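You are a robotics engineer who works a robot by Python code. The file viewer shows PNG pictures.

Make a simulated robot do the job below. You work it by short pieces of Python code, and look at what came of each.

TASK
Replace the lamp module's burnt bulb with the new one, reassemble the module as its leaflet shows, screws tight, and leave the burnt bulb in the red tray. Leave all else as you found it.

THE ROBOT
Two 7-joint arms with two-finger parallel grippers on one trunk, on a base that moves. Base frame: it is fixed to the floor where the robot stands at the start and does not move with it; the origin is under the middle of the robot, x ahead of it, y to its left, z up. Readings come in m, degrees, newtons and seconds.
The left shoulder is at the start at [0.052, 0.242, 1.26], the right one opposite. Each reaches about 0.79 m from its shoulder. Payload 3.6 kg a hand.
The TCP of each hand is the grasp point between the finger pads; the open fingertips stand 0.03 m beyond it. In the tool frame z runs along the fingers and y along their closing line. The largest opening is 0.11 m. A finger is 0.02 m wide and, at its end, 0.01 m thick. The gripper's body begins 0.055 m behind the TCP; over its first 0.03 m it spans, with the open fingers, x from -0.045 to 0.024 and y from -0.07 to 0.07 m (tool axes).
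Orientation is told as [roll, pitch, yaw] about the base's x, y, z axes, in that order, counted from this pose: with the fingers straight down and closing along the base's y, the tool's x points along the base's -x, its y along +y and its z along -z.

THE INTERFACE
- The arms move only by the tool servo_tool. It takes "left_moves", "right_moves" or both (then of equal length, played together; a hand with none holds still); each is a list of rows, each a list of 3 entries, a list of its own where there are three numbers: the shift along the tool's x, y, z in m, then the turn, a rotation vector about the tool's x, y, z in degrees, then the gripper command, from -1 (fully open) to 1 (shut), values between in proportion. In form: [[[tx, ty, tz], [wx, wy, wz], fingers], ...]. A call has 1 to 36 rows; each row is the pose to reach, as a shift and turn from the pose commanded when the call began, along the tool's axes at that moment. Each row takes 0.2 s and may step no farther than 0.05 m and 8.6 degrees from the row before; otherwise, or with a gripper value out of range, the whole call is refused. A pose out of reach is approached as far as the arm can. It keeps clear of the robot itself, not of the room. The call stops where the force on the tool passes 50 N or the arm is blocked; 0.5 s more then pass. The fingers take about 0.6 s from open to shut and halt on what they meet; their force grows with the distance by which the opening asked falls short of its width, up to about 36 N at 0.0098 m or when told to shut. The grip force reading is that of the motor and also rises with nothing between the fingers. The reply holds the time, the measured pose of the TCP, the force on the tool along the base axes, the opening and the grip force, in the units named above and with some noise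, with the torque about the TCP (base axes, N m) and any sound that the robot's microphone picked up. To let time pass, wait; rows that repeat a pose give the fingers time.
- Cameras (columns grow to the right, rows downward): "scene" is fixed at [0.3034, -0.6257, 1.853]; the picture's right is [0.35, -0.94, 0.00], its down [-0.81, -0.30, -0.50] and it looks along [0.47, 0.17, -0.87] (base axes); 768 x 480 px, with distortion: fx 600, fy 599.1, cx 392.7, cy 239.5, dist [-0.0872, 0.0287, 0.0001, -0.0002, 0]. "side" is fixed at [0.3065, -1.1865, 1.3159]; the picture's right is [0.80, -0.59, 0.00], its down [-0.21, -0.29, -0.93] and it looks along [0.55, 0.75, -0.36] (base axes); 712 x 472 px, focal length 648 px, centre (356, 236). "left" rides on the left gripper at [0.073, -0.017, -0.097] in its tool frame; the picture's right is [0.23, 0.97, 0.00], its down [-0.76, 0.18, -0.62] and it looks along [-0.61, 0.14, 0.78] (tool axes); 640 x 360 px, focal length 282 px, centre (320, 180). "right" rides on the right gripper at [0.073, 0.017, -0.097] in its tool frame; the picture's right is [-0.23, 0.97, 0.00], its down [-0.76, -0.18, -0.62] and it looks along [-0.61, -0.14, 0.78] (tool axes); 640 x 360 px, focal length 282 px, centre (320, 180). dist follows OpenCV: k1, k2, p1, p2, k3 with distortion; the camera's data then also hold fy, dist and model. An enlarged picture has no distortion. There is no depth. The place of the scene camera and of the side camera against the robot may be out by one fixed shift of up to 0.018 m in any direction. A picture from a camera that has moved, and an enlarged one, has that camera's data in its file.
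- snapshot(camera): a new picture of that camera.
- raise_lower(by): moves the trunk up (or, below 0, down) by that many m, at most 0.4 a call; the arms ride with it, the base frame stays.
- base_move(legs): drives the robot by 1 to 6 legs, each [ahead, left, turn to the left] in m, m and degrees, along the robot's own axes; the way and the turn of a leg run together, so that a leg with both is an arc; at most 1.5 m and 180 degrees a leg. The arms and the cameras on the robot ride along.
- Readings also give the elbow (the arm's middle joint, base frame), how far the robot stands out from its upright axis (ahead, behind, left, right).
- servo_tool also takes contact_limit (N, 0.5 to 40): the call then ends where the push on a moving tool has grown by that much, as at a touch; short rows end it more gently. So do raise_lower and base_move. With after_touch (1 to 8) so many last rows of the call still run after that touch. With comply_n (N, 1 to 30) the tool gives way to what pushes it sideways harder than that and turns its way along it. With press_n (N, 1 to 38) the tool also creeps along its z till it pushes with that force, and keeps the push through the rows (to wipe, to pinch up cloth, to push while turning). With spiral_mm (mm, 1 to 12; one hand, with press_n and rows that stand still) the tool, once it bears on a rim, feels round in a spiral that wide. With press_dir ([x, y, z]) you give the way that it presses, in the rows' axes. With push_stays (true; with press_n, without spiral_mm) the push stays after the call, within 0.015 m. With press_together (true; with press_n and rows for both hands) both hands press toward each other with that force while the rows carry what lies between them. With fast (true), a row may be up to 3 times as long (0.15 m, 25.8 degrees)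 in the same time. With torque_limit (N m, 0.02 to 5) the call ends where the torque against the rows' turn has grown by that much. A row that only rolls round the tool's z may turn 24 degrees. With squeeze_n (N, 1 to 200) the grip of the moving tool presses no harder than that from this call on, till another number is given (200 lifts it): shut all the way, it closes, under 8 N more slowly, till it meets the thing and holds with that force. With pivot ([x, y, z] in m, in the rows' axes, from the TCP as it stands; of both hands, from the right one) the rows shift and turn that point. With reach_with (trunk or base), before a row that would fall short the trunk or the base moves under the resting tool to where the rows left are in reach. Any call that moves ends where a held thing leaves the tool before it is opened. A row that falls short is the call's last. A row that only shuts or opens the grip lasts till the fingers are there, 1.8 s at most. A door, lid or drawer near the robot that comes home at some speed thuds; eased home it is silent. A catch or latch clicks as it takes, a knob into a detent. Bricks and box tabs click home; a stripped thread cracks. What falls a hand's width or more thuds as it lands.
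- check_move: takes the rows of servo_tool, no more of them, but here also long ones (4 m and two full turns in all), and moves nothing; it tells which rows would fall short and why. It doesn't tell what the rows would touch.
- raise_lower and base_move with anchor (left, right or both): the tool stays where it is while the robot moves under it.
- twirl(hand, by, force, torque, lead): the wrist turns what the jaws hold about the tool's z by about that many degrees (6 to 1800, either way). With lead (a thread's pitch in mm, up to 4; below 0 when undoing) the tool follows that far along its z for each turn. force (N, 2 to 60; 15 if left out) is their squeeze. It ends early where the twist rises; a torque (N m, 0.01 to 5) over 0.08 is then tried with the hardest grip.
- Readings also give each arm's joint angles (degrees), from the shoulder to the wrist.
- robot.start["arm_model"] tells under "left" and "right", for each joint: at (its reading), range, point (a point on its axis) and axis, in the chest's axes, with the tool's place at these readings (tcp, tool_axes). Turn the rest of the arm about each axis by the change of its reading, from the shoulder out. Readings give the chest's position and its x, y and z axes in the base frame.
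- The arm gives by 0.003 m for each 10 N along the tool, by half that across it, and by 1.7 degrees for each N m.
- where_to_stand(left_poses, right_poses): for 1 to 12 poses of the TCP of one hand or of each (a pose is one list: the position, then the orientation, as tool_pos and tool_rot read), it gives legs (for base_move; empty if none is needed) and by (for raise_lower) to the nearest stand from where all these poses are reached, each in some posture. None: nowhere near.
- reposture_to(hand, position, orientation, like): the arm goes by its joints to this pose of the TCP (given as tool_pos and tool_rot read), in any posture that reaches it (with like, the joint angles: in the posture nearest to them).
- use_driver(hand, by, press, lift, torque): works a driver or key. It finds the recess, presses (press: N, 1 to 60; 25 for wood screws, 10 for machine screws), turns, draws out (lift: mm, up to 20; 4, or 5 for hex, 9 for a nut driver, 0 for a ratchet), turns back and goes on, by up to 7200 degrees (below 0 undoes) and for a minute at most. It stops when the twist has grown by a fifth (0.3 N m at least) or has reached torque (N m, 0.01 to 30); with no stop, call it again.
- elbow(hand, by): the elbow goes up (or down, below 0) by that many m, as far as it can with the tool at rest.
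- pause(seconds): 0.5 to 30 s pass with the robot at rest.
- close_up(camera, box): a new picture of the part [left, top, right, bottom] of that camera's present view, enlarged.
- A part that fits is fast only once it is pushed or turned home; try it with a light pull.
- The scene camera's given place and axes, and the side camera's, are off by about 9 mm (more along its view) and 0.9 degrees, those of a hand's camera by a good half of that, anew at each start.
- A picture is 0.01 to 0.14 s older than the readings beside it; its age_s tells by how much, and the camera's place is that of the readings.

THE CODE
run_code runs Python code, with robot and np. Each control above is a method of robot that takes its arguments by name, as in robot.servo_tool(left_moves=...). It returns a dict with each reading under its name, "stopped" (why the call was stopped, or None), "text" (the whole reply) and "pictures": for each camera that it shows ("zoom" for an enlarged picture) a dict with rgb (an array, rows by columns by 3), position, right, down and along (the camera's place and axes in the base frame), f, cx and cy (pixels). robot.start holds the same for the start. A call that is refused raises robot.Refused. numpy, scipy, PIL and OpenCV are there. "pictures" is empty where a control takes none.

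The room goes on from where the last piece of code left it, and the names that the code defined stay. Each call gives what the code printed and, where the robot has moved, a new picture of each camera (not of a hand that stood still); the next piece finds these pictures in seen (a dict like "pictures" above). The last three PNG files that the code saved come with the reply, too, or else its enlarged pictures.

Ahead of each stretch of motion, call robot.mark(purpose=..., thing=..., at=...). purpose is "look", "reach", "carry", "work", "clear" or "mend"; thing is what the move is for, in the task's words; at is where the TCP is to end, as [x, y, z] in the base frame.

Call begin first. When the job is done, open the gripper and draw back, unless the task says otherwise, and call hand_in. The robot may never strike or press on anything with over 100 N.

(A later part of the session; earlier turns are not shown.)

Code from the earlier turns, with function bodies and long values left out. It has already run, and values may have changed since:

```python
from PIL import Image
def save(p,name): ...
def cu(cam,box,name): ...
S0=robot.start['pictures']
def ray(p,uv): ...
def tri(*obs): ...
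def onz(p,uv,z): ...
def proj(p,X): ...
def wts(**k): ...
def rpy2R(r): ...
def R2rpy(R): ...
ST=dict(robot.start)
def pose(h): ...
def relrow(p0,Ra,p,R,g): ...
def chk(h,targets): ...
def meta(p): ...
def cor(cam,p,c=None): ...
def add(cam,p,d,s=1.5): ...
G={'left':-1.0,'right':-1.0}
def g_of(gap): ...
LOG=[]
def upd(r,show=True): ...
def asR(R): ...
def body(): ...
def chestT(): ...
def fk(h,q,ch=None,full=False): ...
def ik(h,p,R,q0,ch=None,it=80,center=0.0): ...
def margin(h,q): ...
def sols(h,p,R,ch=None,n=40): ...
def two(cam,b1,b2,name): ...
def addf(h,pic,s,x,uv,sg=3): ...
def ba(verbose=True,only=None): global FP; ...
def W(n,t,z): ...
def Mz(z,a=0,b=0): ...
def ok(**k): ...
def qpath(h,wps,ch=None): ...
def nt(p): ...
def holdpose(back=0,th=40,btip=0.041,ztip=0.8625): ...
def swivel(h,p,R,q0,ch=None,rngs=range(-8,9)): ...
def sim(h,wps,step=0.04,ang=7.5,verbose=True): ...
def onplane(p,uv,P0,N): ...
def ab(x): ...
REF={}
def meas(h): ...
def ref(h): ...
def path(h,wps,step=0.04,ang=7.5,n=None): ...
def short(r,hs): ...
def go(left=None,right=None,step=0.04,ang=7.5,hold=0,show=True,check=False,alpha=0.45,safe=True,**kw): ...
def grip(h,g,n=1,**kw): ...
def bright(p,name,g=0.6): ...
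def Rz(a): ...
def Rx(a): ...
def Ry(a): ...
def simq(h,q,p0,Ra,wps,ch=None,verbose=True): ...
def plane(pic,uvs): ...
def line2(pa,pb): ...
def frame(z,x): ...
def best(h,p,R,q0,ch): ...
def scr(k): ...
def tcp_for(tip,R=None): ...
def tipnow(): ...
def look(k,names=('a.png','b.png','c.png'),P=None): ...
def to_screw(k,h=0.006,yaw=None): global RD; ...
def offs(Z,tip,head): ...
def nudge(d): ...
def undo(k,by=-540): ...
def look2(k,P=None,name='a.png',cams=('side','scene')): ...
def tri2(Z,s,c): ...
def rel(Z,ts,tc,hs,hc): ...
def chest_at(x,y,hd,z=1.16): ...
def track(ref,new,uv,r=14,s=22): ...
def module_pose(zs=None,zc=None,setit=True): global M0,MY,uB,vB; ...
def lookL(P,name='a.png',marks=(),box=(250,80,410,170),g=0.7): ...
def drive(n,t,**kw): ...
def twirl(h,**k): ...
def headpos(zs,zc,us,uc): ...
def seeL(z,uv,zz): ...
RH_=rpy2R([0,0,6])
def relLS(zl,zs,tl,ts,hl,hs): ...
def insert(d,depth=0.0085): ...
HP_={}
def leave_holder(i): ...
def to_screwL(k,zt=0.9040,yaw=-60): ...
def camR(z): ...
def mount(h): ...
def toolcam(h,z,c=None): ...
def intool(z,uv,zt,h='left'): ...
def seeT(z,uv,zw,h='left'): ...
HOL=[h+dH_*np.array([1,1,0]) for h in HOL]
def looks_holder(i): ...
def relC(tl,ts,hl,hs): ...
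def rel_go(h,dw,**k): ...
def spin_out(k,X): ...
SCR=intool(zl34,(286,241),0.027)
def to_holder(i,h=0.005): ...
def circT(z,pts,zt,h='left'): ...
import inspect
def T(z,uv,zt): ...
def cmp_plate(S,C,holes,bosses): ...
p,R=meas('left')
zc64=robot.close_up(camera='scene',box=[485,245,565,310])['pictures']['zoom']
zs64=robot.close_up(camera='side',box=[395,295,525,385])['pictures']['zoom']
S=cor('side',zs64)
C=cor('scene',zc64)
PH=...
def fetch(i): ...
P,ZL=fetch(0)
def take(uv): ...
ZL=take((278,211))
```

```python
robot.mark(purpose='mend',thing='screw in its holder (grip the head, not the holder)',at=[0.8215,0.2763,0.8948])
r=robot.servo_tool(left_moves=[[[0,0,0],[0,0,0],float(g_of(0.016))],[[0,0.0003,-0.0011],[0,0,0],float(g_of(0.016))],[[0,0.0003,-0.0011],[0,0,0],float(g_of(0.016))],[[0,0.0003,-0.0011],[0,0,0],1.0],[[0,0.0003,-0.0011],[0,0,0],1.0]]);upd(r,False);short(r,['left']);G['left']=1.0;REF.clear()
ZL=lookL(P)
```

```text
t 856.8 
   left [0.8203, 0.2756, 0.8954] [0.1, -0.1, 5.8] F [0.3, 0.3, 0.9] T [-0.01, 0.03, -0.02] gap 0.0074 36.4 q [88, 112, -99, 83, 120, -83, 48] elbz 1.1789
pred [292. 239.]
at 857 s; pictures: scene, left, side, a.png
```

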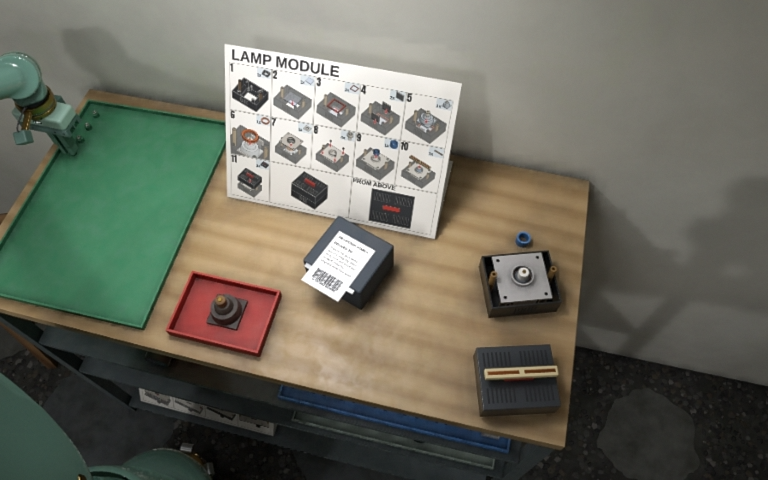

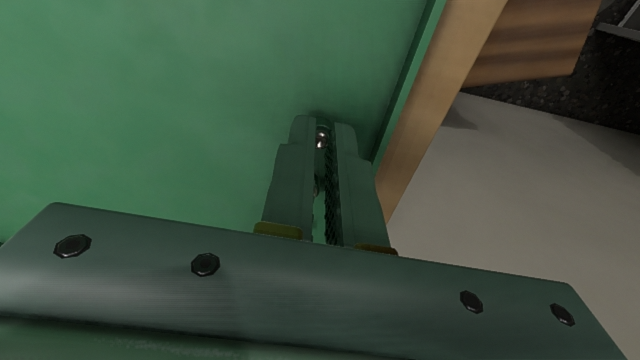

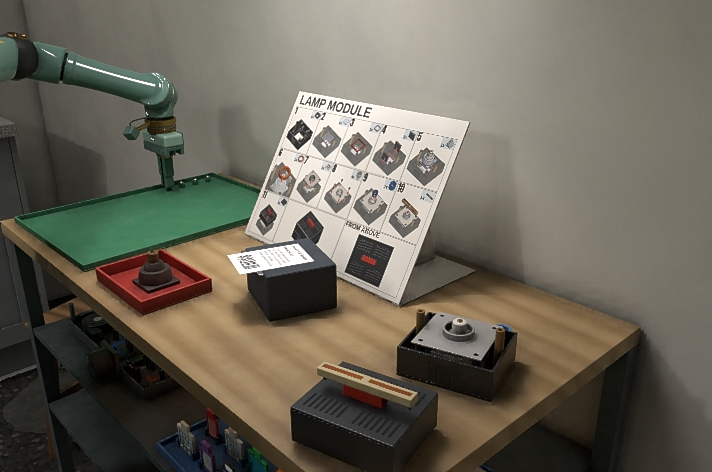

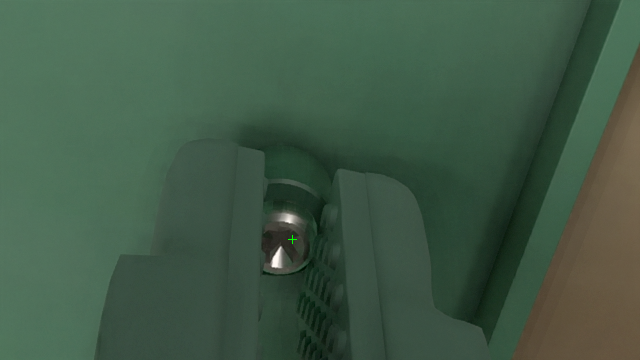

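```python
def draw(k):
    robot.mark(purpose='carry',thing='screw to hole '+k,at=list(scr(k)+[0,0,0.031]))
    rel_go('left',[[0,0,0.018]],step=0.004,contact_limit=5)
    p,R=meas('left')
    zl=robot.close_up(camera='left',box=[280,100,360,145])['pictures']['zoom']
    u,v=proj(cor('side',S0['side']),p-[0,0,0.034]);zs=robot.close_up(camera='side',box=[int(u-30),int(v-20),int(u+30),int(v+20)])['pictures']['zoom']
    im=np.zeros((472,1352,3),np.uint8);im[:360,:640]=zl['rgb'];im[:,640:]=zs['rgb'];im=(255*(im/255.)**0.65).astype(np.uint8)
    Image.fromarray(im[:360,100:1140]).save('a.png');return zl,zs
ZL,ZS=draw('BR')
```

```text
t 858.3 
   left [0.821, 0.2764, 0.9125] [0.1, -0.1, 5.8] F [-0.3, 0.6, -0.5] T [0.02, -0.04, 0.02] gap 0.0074 35.9 q [90, 113, -98, 84, 120, -88, 50] elbz 1.1744
at 858 s; pictures: scene, left, side, a.png
```

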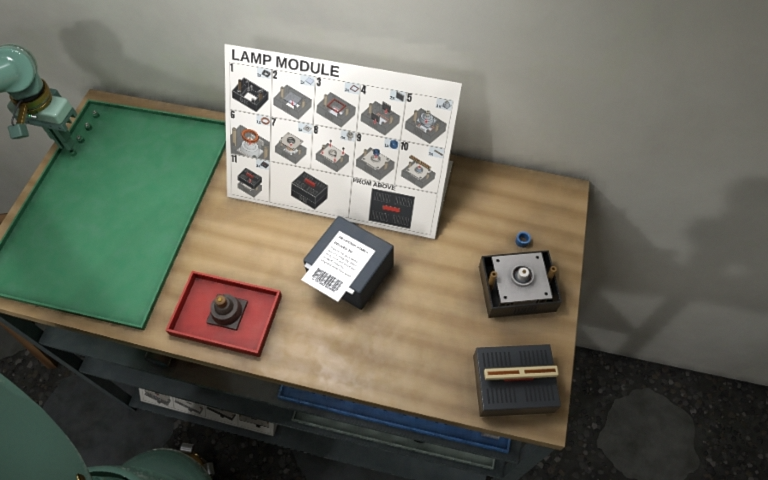

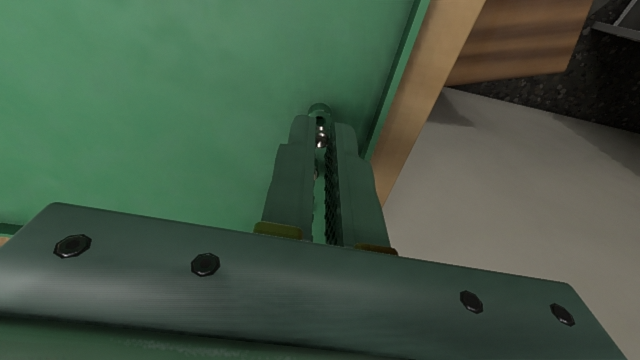

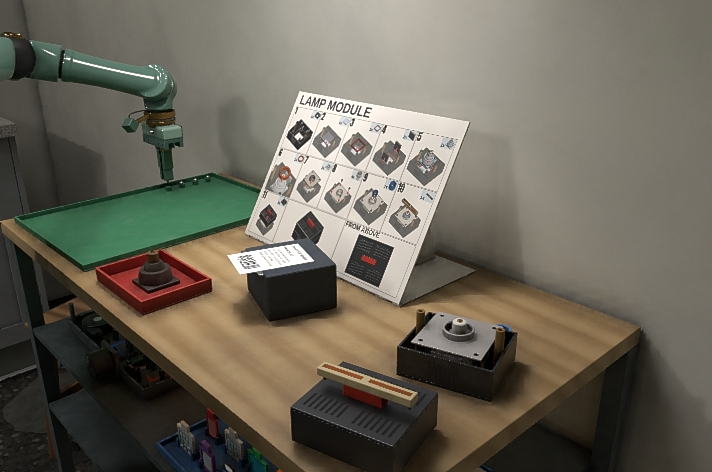

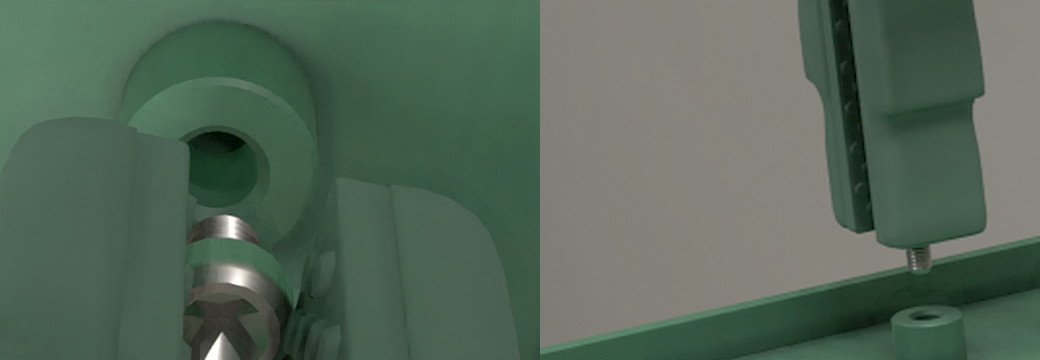

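```python
print(type(LOG),len(LOG))
n=0
for e in LOG:
    t=e if isinstance(e,str) else (e.get('text') if isinstance(e,dict) else str(e))
    if t and any(w in t for w in('stroke','recess','rolled','twist')):
        print('-----');print(t[:700]);n+=1
print(n)
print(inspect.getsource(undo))
```

```text
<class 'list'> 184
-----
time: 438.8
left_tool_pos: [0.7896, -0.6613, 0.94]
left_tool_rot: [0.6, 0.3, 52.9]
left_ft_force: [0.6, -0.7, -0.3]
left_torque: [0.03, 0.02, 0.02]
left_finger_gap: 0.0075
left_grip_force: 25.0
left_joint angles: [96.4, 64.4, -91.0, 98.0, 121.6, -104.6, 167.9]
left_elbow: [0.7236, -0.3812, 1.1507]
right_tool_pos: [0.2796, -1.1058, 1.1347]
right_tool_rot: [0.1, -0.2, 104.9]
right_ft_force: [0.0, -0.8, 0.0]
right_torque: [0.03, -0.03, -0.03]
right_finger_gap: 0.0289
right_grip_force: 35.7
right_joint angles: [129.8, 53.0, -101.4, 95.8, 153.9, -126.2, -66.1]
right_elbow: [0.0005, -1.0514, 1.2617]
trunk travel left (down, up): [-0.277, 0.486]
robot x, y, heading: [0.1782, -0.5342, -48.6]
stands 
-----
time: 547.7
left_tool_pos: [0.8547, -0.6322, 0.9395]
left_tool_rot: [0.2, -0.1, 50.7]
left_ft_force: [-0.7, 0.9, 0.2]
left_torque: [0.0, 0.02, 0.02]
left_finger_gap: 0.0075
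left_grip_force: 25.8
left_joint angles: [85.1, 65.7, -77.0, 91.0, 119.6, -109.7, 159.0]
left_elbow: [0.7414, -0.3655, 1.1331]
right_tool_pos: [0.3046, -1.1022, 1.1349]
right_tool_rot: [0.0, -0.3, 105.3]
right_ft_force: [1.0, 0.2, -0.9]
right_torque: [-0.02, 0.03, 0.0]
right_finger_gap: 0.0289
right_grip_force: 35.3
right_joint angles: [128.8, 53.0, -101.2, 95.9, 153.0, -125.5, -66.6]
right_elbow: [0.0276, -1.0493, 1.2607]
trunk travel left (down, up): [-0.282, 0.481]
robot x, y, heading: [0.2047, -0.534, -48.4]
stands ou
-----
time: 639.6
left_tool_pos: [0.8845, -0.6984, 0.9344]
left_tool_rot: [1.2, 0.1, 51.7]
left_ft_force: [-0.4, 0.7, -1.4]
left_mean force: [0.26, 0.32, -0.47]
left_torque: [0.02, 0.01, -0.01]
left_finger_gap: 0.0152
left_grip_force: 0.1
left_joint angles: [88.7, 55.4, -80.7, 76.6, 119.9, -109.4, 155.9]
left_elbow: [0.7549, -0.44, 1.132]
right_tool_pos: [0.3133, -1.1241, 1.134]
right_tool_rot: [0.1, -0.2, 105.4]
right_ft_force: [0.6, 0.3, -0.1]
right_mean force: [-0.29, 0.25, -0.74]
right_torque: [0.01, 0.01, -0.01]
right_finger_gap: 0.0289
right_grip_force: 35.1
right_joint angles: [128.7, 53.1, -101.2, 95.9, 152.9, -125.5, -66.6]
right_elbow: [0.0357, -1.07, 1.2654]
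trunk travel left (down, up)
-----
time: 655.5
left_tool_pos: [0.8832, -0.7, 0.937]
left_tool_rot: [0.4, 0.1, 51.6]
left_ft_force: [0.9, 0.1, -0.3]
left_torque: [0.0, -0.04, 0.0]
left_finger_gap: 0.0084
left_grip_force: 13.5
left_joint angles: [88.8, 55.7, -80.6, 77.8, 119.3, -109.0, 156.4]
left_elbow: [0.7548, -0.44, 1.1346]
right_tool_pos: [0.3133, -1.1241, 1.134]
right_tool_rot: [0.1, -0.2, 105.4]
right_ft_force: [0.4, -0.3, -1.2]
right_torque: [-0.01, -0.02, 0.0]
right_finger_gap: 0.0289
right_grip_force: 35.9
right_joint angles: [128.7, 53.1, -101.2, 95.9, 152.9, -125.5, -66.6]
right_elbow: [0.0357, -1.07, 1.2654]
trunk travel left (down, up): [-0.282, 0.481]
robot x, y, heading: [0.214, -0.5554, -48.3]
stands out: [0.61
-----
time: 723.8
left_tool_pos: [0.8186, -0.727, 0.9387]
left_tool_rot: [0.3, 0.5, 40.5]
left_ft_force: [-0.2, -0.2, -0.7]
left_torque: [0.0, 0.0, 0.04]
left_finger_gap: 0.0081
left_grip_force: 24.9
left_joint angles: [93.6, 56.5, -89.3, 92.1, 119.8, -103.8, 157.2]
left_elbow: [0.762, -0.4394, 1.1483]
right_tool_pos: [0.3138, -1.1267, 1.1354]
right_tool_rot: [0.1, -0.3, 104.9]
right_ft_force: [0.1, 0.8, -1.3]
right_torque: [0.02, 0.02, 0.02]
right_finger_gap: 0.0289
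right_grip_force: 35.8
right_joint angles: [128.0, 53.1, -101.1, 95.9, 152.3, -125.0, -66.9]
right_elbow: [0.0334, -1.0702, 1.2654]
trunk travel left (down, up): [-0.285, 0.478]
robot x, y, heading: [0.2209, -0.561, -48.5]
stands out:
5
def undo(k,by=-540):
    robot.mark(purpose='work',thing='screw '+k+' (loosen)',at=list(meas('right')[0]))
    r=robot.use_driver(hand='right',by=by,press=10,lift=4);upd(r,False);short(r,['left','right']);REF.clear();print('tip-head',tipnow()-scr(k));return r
at 858 s; pictures: none, as the robot has not moved
```

```python
import re
prev=None
for e in LOG:
    t=e if isinstance(e,str) else (e.get('text') if isinstance(e,dict) else str(e))
    m=re.search(r'time: ([\d.]+)',t or '')
    tt=float(m.group(1)) if m else None
    if tt and prev and tt-prev>10:
        print('-----',prev,tt);print('\n'.join([l for l in t.split('\n') if not re.match(r'(left_|right_|trunk|robot x|stands|chest|time)',l)])[:900])
    if tt: prev=tt
```

```text
----- 118.1 177.5
turned: -978.0
----- 180.6 236.8
turned: -171.0
----- 240.3 299.7
turned: -449.0
----- 303.0 351.0
turned: -449.0
----- 371.1 438.8
fingers rolled: -1020.0
strokes: 7
stopped: it has come off its thread and is still held
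----- 481.5 547.7
fingers rolled: -1010.0
strokes: 7
stopped: it has come off its thread and is still held
----- 573.2 639.6
fingers rolled: -1010.0
strokes: 7
----- 640.4 655.5
fingers rolled: -180.0
strokes: 2
stopped: it has come off its thread and is still held
----- 683.3 723.8
fingers rolled: -640.0
strokes: 5
stopped: it has come off its thread and is still held
at 858 s; pictures: none, as the robot has not moved
```

```python
AB={k:ab(v)[:2] for k,v in PH.items()}
def hole(k):
    a,b={'FL':(-.036,.036),'FR':(-.036,-.036),'BR':(.036,-.036),'BL':(.036,.036)}[k];return Mz(0.8991,a-0.0002,b+0.0003)
def looks_hole(k):
    zl=robot.close_up(camera='left',box=[280,100,360,145])['pictures']['zoom']
    u,v=proj(cor('side',S0['side']),hole(k)+[0,0,0.003]);zs=robot.close_up(camera='side',box=[int(u-30),int(v-14),int(u+30),int(v+26)])['pictures']['zoom']
    im=np.zeros((472,1352,3),np.uint8);im[:360,:640]=zl['rgb'];im[:,640:]=zs['rgb'];im=(255*(im/255.)**0.65).astype(np.uint8)
    Image.fromarray(im[:360,100:1140]).save('a.png')
    print('pred hole left',proj(cor('left',zl),hole(k))-[100,0],'side',proj(cor('side',zs),hole(k))+[540,0]);return zl,zs
def to_hole(k,tipT):
    assert G['left']==1.0
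    p,R=meas('left')
    go(left=[(p+[0,0,0.02],None,None),(W(nt(p)[0]-0.02,0.17,0.97),None,None),(W(0.76,0.06,0.995),None,None),(W(0.70,-0.12,0.995),RH_,None)],step=0.04,show=False)
    drive(0.15,-0.55)
    module_pose()
    tg=hole(k)+[0,0,0.005]-RH_@tipT
    go(left=[(tg+[-0.01,0.01,0.04],RH_,None),(tg+[0,0,0.025],None,None),(tg+[0,0,0.012],None,None)],step=0.03,show=False)
    go(left=[(tg,None,None)],step=0.003)
    return looks_hole(k)
T_,e=tri((cor('left',ZL),(220+100,238)),(cor('side',ZS),(919-540,270)));p,R=meas('left');tipT=R.T@(T_-p);print(tipT,e)
ZL,ZS=to_hole('BR',np.array([0,0,0.0405]))
```

```text
[-0.0022 -0.0001  0.0406] [0.0007, 0.0007]
t 866.5 
   left [0.7664, -0.5363, 0.9967] [0.0, 0.0, 6.5] F [0.0, 0.2, 0.2] T [0.04, -0.05, 0.02] gap 0.0074 36.0 q [73, 86, -58, 122, 130, -117, 129] elbz 1.162
base n,t 0.152 -0.553 -48.1 1.1676
module [ 0.8346 -0.6808] yaw 25.12 moved [ 0. -0.] n 7 res 0.0002
t 870.1 
   left [0.8816, -0.6978, 0.9446] [0.0, -0.2, 6.0] F [0.1, -0.1, -0.2] T [0.0, 0.03, -0.02] gap 0.0074 36.2 q [77, 48, -59, 73, 114, -123, 117] elbz 1.0951
pred hole left [234.2611 203.2712] side [902.9581 200.1585]
at 870 s; pictures: scene, right, left, side, a.png
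```

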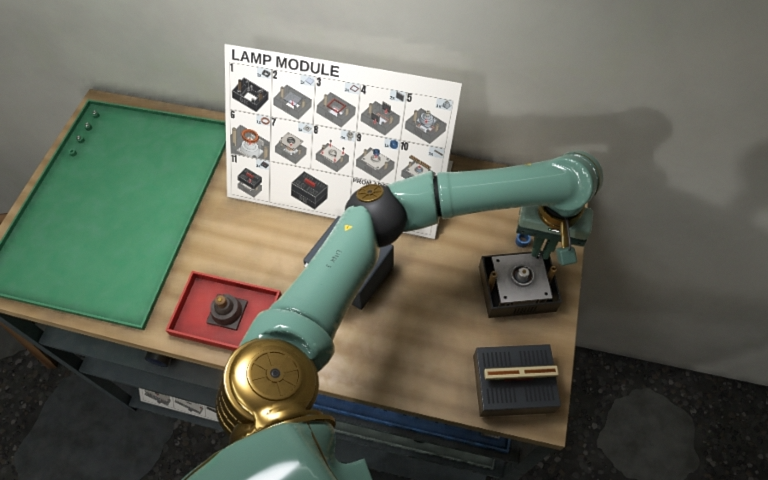

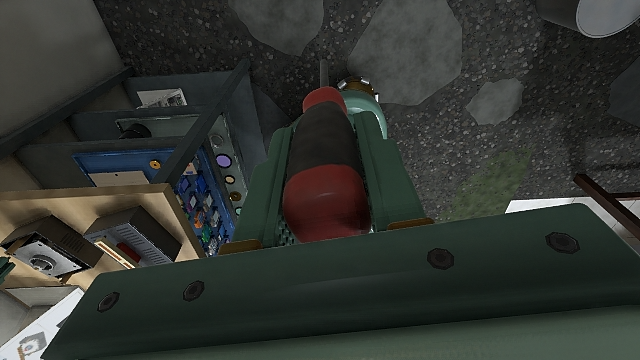

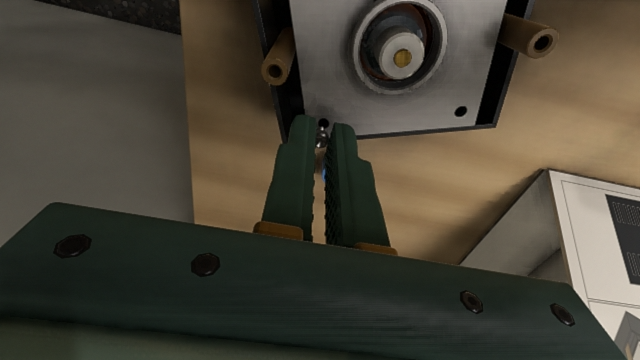

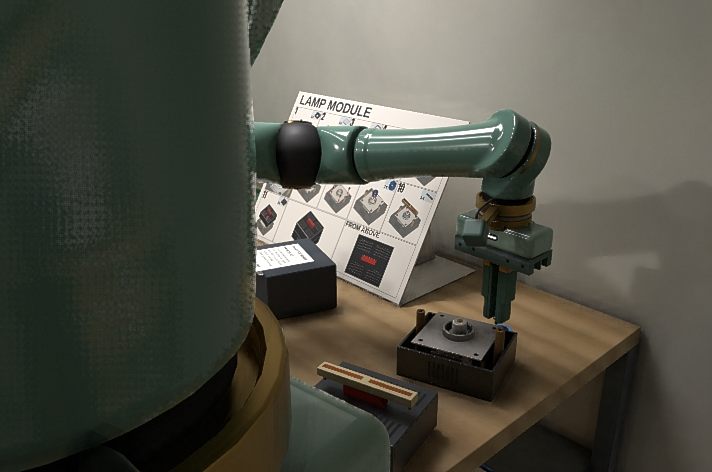

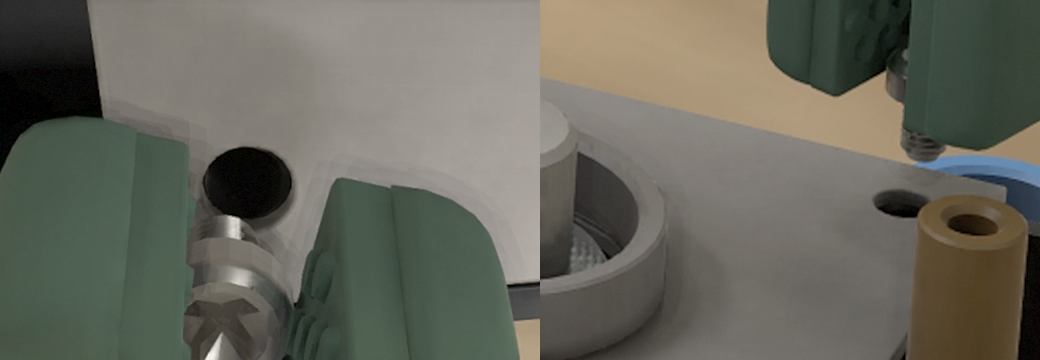

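```python
d=relC((227,238),(924,156),(248,185),(903,203))
p,R=meas('left');print(R.T@d)
```

```text
tip-hole [ 0.0014 -0.0011  0.0058] [0.0008, 0.0008] [0.0007, 0.0007] hole [ 0.8812 -0.6979  0.8989]
[-0.0013 -0.0012 -0.0058]
at 870 s; pictures: none, as the robot has not moved
```

```python
insert(d,depth=0.0062)
ZL,ZS=looks_hole('BR')
```

```text
t 872.8 STOP: stopped in row 10 (left hand): the force on the tool changed by as much as was asked; the commanded pose now l
   left [0.8802, -0.6969, 0.933] [0.0, -0.2, 6.1] F [-0.7, -0.5, -1.0] T [-0.02, -0.02, 0.03] gap 0.0074 35.7 q [76, 48, -59, 74, 113, -121, 116] elbz 1.091
went [-0.0014  0.0009 -0.0116] in by 0.0058
pred hole left [208.9338 285.5616] side [902.9581 200.1585]
at 873 s; pictures: scene, left, side, a.png
```

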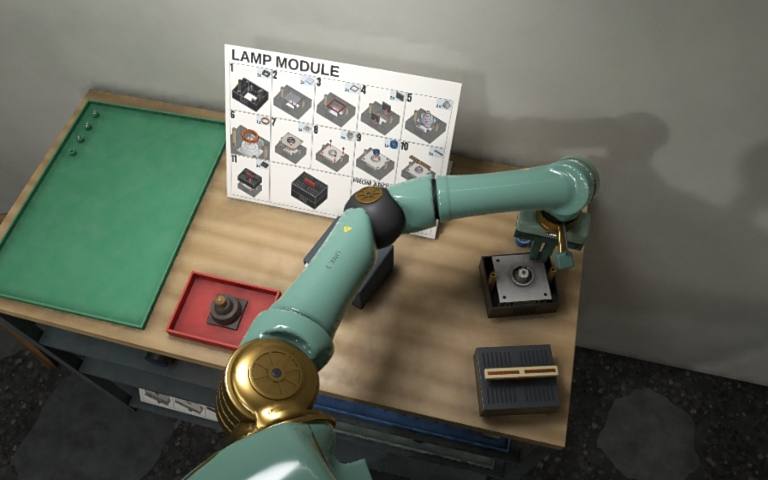

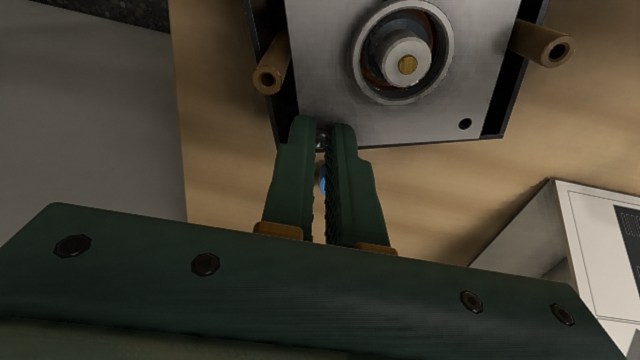

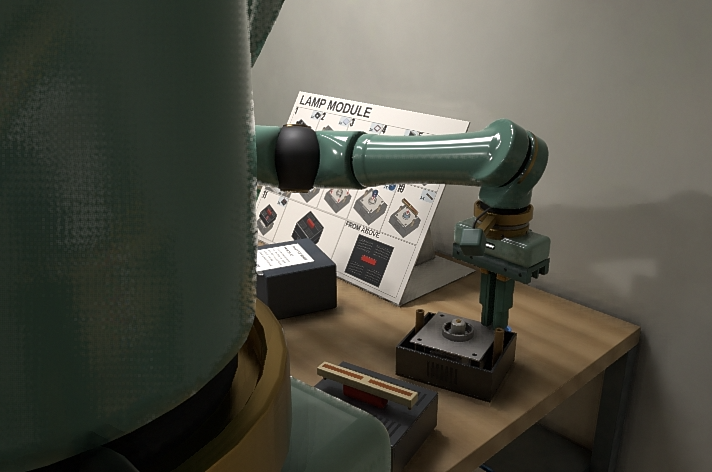

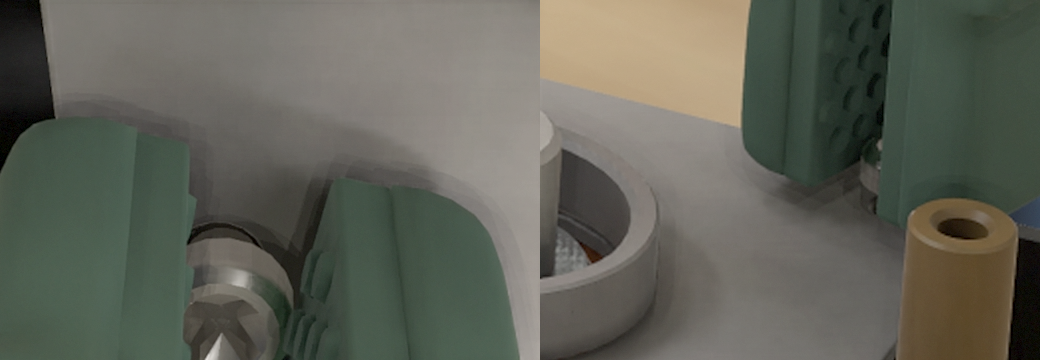

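```python
p0=meas('left')[0]
robot.mark(purpose='work',thing='screw BR (run it in)',at=list(p0))
r=twirl('left',by=1000,lead=0.8)
print(r['text'][-300:]);print(meas('left')[0]-p0)
module_pose()
ZL,ZS=looks_hole('BR')
```

```text
t 918.7 
   left [0.8819, -0.6983, 0.9308] [-0.1, -0.2, 85.5] F [-0.5, -0.1, 0.8] T [0.0, 0.0, -0.02] gap 0.0145 0.1 q [68, 43, -42, 73, 110, -134, -160] elbz 1.0628
  > fingers rolled: 1000.0
  > strokes: 6
6]
trunk travel left (down, up): [-0.282, 0.481]
robot x, y, heading: [0.2113, -0.5337, -48.1]
stands out: [0.662, 0.327, 0.517, 0.544]
chest position: [0.2508, -0.5738, 1.1677]
chest axes: [[0.6587, -0.7341, -0.1648], [0.7443, 0.6679, 0.0], [0.11, -0.1227, 0.9863]]
fingers rolled: 1000.0
strokes: 6
[ 0.0017 -0.0014 -0.0022]
module [ 0.8336 -0.6789] yaw 21.73 moved [-0.0011  0.0019] n 6 res 0.0002
pred hole left [242.7528 272.6076] side [895.6908 197.5794]
at 919 s; pictures: scene, left, side, a.png
```

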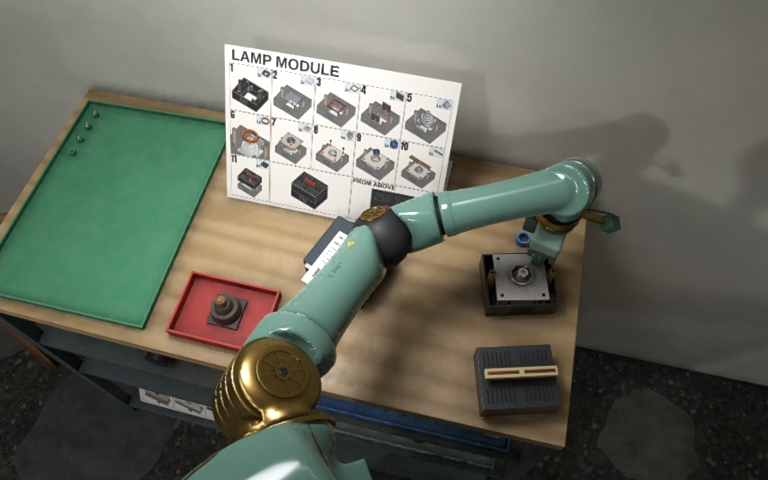

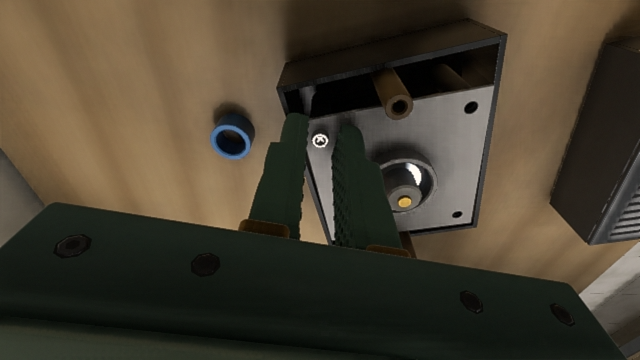

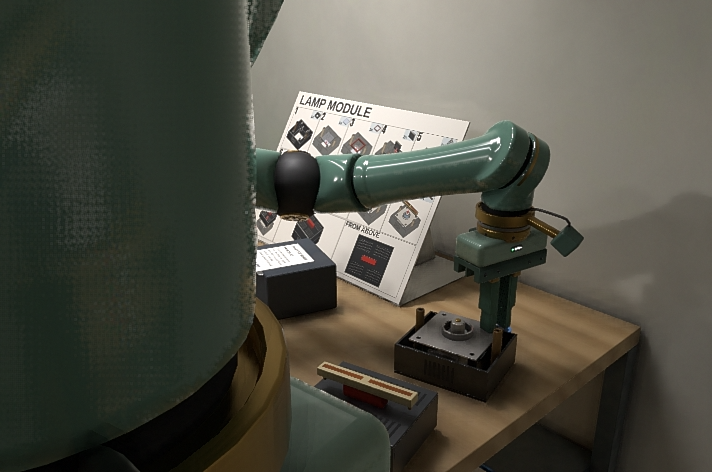

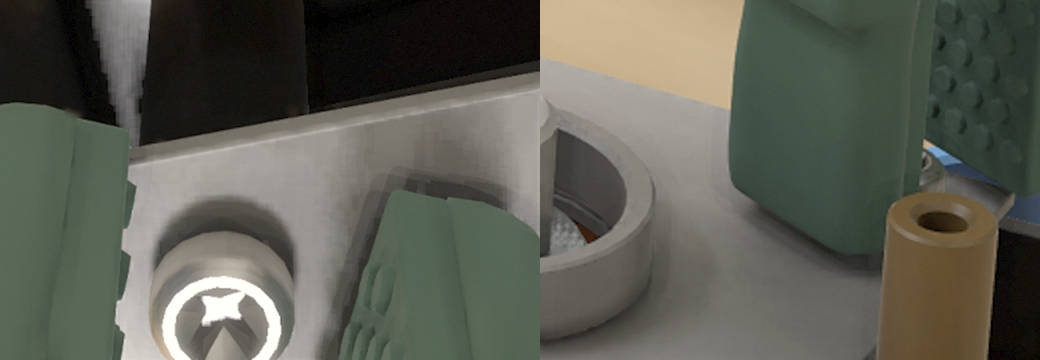

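```python
def leave_module():
    p,R=meas('left');REF['left']=(p,R);y=ST['left_tool_rot'][2];j7=ST['left_joint angles'][6]
    dy=float(np.clip(125-j7,-160,160)) if abs(125-j7)<160 else 160.0
    robot.mark(purpose='clear',thing='screw',at=list(W(0.70,-0.64,0.995)))
    Rn=lambda f: rpy2R([0,0,y+f*dy])
    w=[(p+[0,0,0.022],None,None),(p+[-0.005,0.005,0.045],Rn(0.2),g_of(0.019)),(W(0.70,-0.64,0.995),Rn(1),None)]
    go(left=w,step=0.03,ang=8)
    zc=robot.close_up(camera='scene',box=[485,245,565,310])['pictures']['zoom'];bright(zc,'c.png',0.6)
    zs=robot.close_up(camera='side',box=[410,300,515,365])['pictures']['zoom'];bright(zs,'b.png',0.7)
    module_pose();return zs,zc
zs65,zc65=leave_module()
for k in('FL','FR','BR','BL'): print(k,proj(cor('side',zs65),scr(k)),proj(cor('scene',zc65),scr(k)))
```

```text
t 923.5 
   left [0.7648, -0.5614, 0.9961] [0.2, 0.1, -114.9] F [-0.4, 0.1, 0.2] T [0.0, -0.02, -0.04] gap 0.0195 0.0 q [84, 81, -69, 120, 130, -118, 11] elbz 1.1532
module [ 0.8336 -0.6789] yaw 21.78 moved [ 0. -0.] n 9 res 0.0001
FL [ 62.2469 258.849 ] [223.2727 369.2352]
FR [428.0856 365.6388] [528.3587 359.1398]
BR [572.8553 192.2635] [479.5274  89.3588]
BL [225.0696  99.4895] [184.6885  98.7215]
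at 923 s; pictures: scene, left, side, c.png, b.png
```

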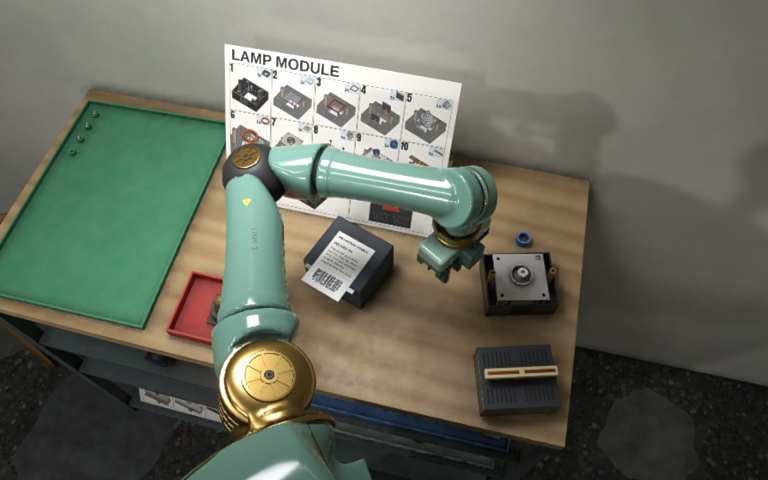

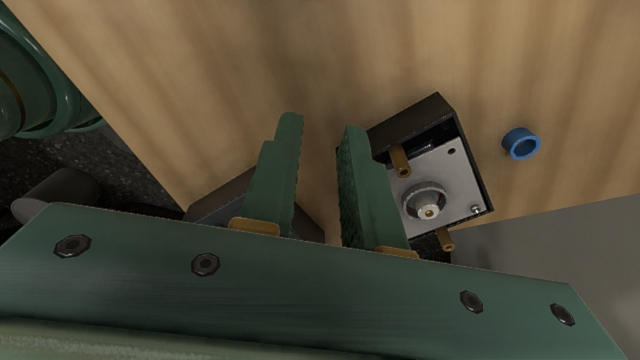

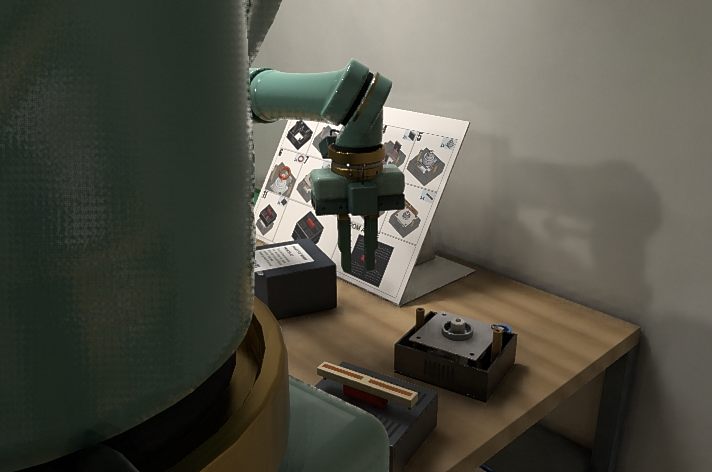

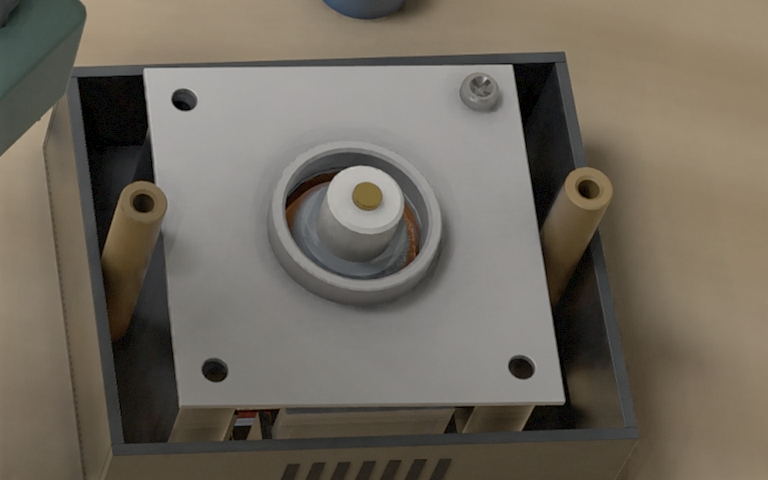

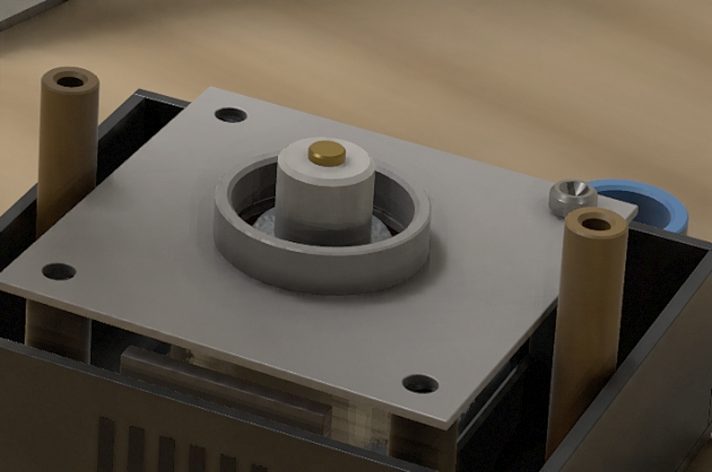

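```python
S=cor('side',zs65);C=cor('scene',zc65)
PH,_=cmp_plate(S,C,{'FL':((59,271.5),(215,370)),'FR':((420.5,383.5),(522,367)),'BL':((230.5,115),(184,100)),'BRhead':((574,187.5),(481,86))},{})
def fetch(i):
    P=HOL[i].copy();P[2]=0.8665
    robot.mark(purpose='reach',thing='screw in its holder',at=list(P+[0,0,0.028]))
    drive(0.155,0.0 if i>1 else -0.06)
    go(left=[(W(0.76,0.06,0.995),rpy2R([0,0,-30]) if abs(ST['left_tool_rot'][2]-6)>60 else RH_,g_of(0.019)),(W(nt(P)[0]-0.003,0.185,0.965),RH_,None),(P+[0,0,0.050],None,None)],step=0.035,ang=8,show=False)
    go(left=[(P+[0,0,0.036],None,None)],step=0.005)
    return P,lookL(P)
P,ZL=fetch(1)
```

```text
hole FL [-0.0345  0.0372  0.8992] [0.0001, 0.0001]
hole FR [-0.0364 -0.0351  0.8994] [0.0002, 0.0002]
hole BL [0.0377 0.0354 0.8989] [0.0001, 0.0001]
hole BRhead [ 0.0363 -0.0361  0.904 ] [0.0001, 0.0001]
t 927.0 
   left [0.7211, -0.0771, 0.996] [0.0, 0.2, -115.8] F [-0.6, 0.2, 0.2] T [0.04, 0.04, -0.01] gap 0.0195 0.1 q [84, 81, -69, 120, 130, -118, 11] elbz 1.154
base n,t 0.161 -0.053 -49.4 1.1685
t 932.3 
   left [0.8564, 0.2822, 0.9032] [0.1, 0.3, 6.0] F [-0.6, 0.1, -0.1] T [0.03, 0.0, -0.03] gap 0.0195 0.1 q [82, 109, -96, 75, 125, -83, 43] elbz 1.1853
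pred [273. 213.]
at 932 s; pictures: scene, right, left, side, a.png
```

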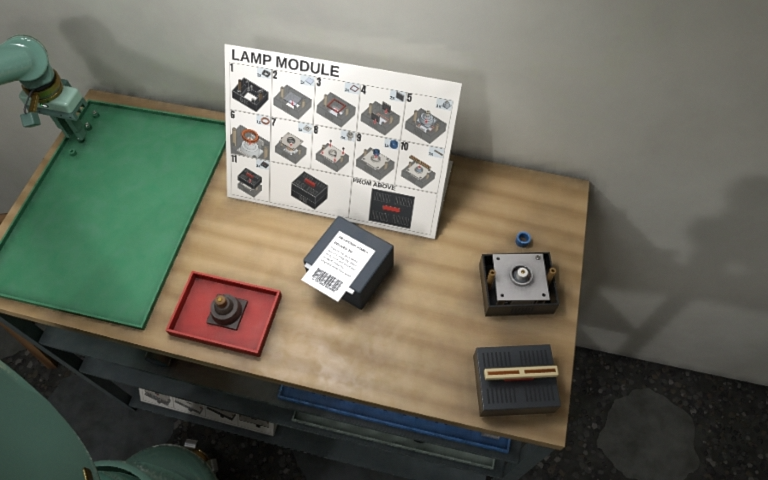

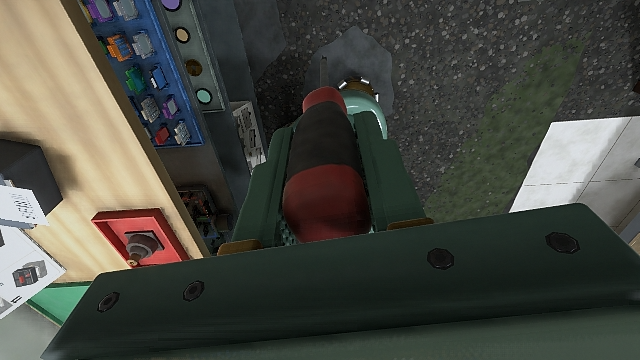

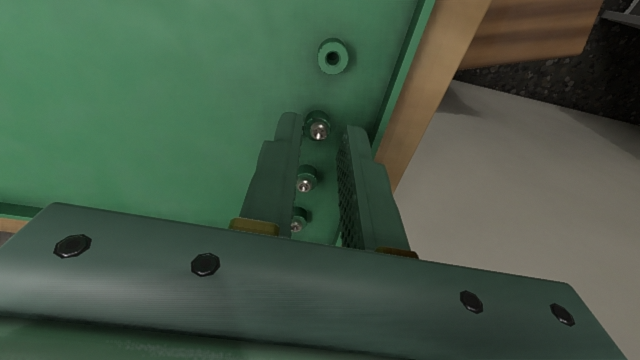

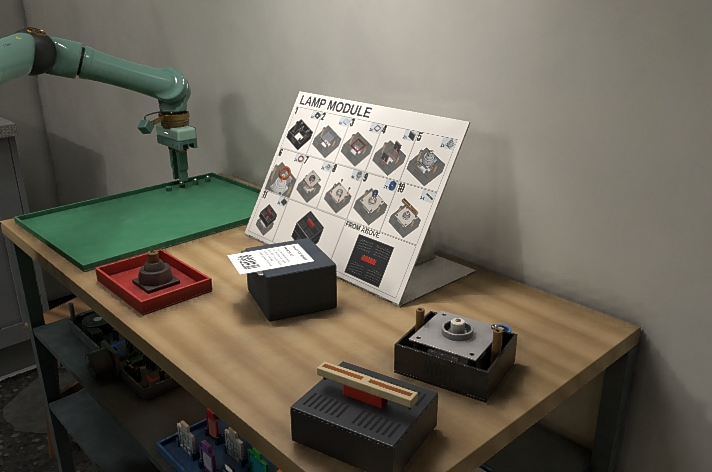

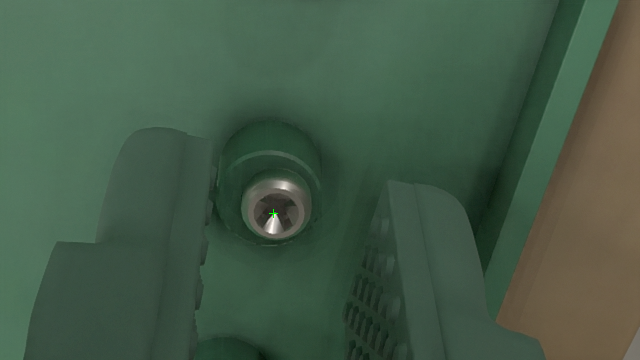

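```python
def take(uv,z=0.8947):
    X=seeT(ZL,uv,0.8665);p,R=meas('left');REF['left']=(p,R)
    go(left=[([X[0],X[1],0.899],None,g_of(0.0135)),([X[0],X[1],z],None,None)],step=0.0015,contact_limit=2)
    grip('left',1.0,2)
    return lookL(X)
ZL=take((275,214))
```

```text
in tool [-0.0017 -0.0006  0.0367]
t 934.4 
   left [0.858, 0.2833, 0.8948] [-0.3, 0.1, 5.9] F [0.0, -0.1, 0.2] T [-0.02, 0.03, 0.02] gap 0.0145 0.1 q [82, 108, -98, 74, 125, -81, 41] elbz 1.1856
t 935.1 
   left [0.8575, 0.2818, 0.8939] [-0.4, 0.1, 6.0] F [0.6, -0.3, 1.6] T [-0.05, -0.01, -0.01] gap 0.0077 36.1 q [82, 108, -98, 74, 125, -81, 41] elbz 1.1856
pred [283. 230.]
at 935 s; pictures: scene, left, side, a.png
```

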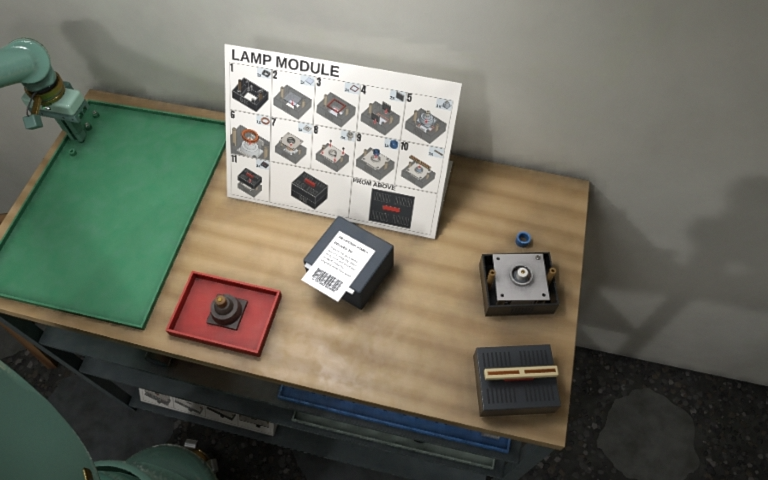

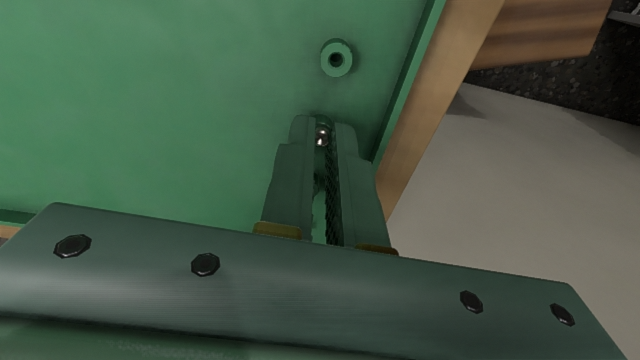

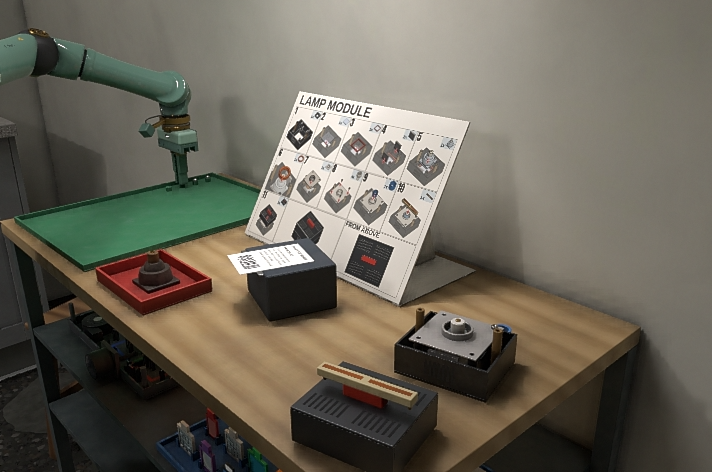

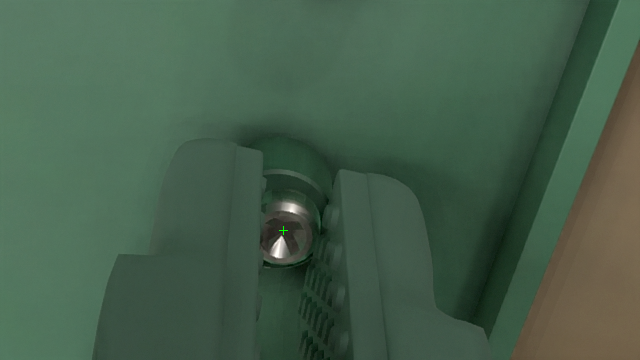

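```python
ZL,ZS=draw('FR')
```

```text
t 936.8 
   left [0.8574, 0.2831, 0.9125] [-0.3, 0.1, 6.0] F [1.0, -0.3, 0.3] T [-0.04, 0.0, 0.02] gap 0.0077 35.8 q [82, 109, -94, 75, 126, -85, 43] elbz 1.1886
at 937 s; pictures: scene, left, side, a.png
```

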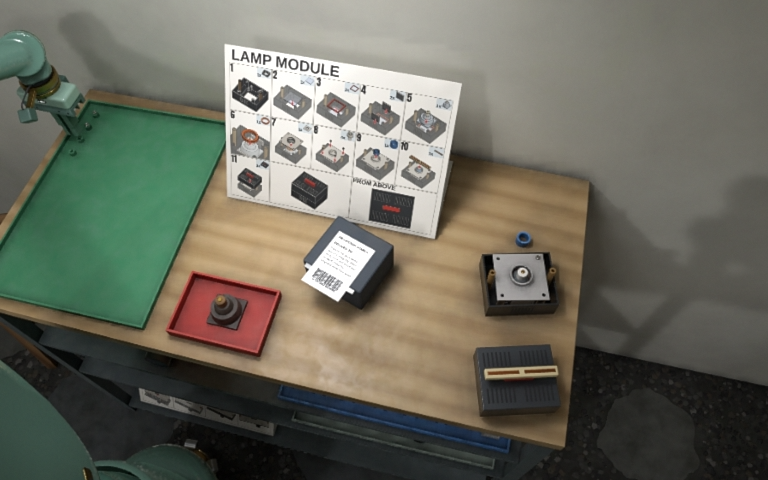

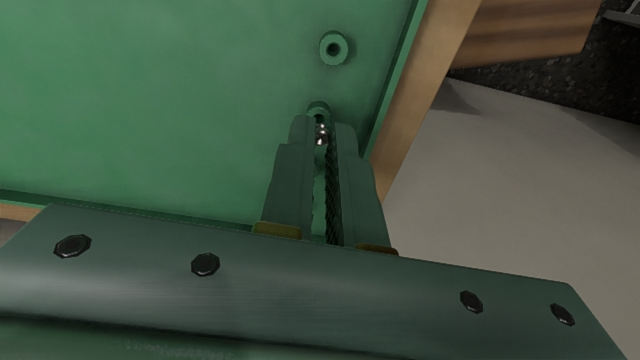

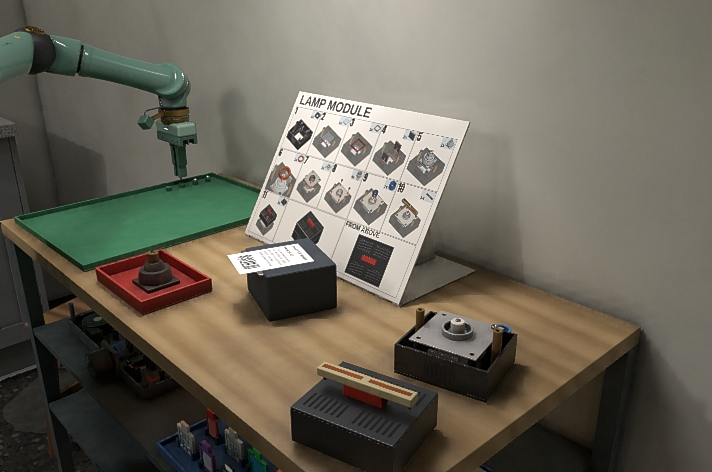

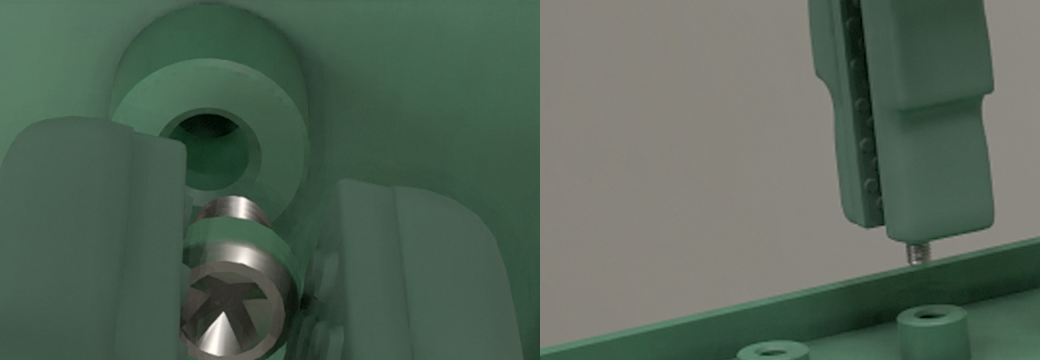

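```python
ZL,ZS=to_hole('FR',np.array([0.0007,-0.0006,0.0403]))
```

```text
t 944.8 
   left [0.7498, -0.5453, 0.9946] [0.2, 0.0, 5.5] F [0.0, 0.2, -0.6] T [0.02, 0.0, 0.03] gap 0.0077 35.9 q [62, 88, -48, 126, 130, -115, 131] elbz 1.1632
base n,t 0.149 -0.550 -49.6 1.1681
module [ 0.8336 -0.6789] yaw 21.79 moved [ 0. -0.] n 12 res 0.0001
t 948.4 
   left [0.8136, -0.7248, 0.9426] [0.0, 0.0, 5.9] F [-0.5, -0.1, -0.5] T [-0.02, 0.0, -0.04] gap 0.0077 36.0 q [70, 48, -52, 88, 118, -131, 135] elbz 1.0717
pred hole left [218.4637 194.8283] side [903.9931 193.9065]
at 948 s; pictures: scene, right, left, side, a.png
```

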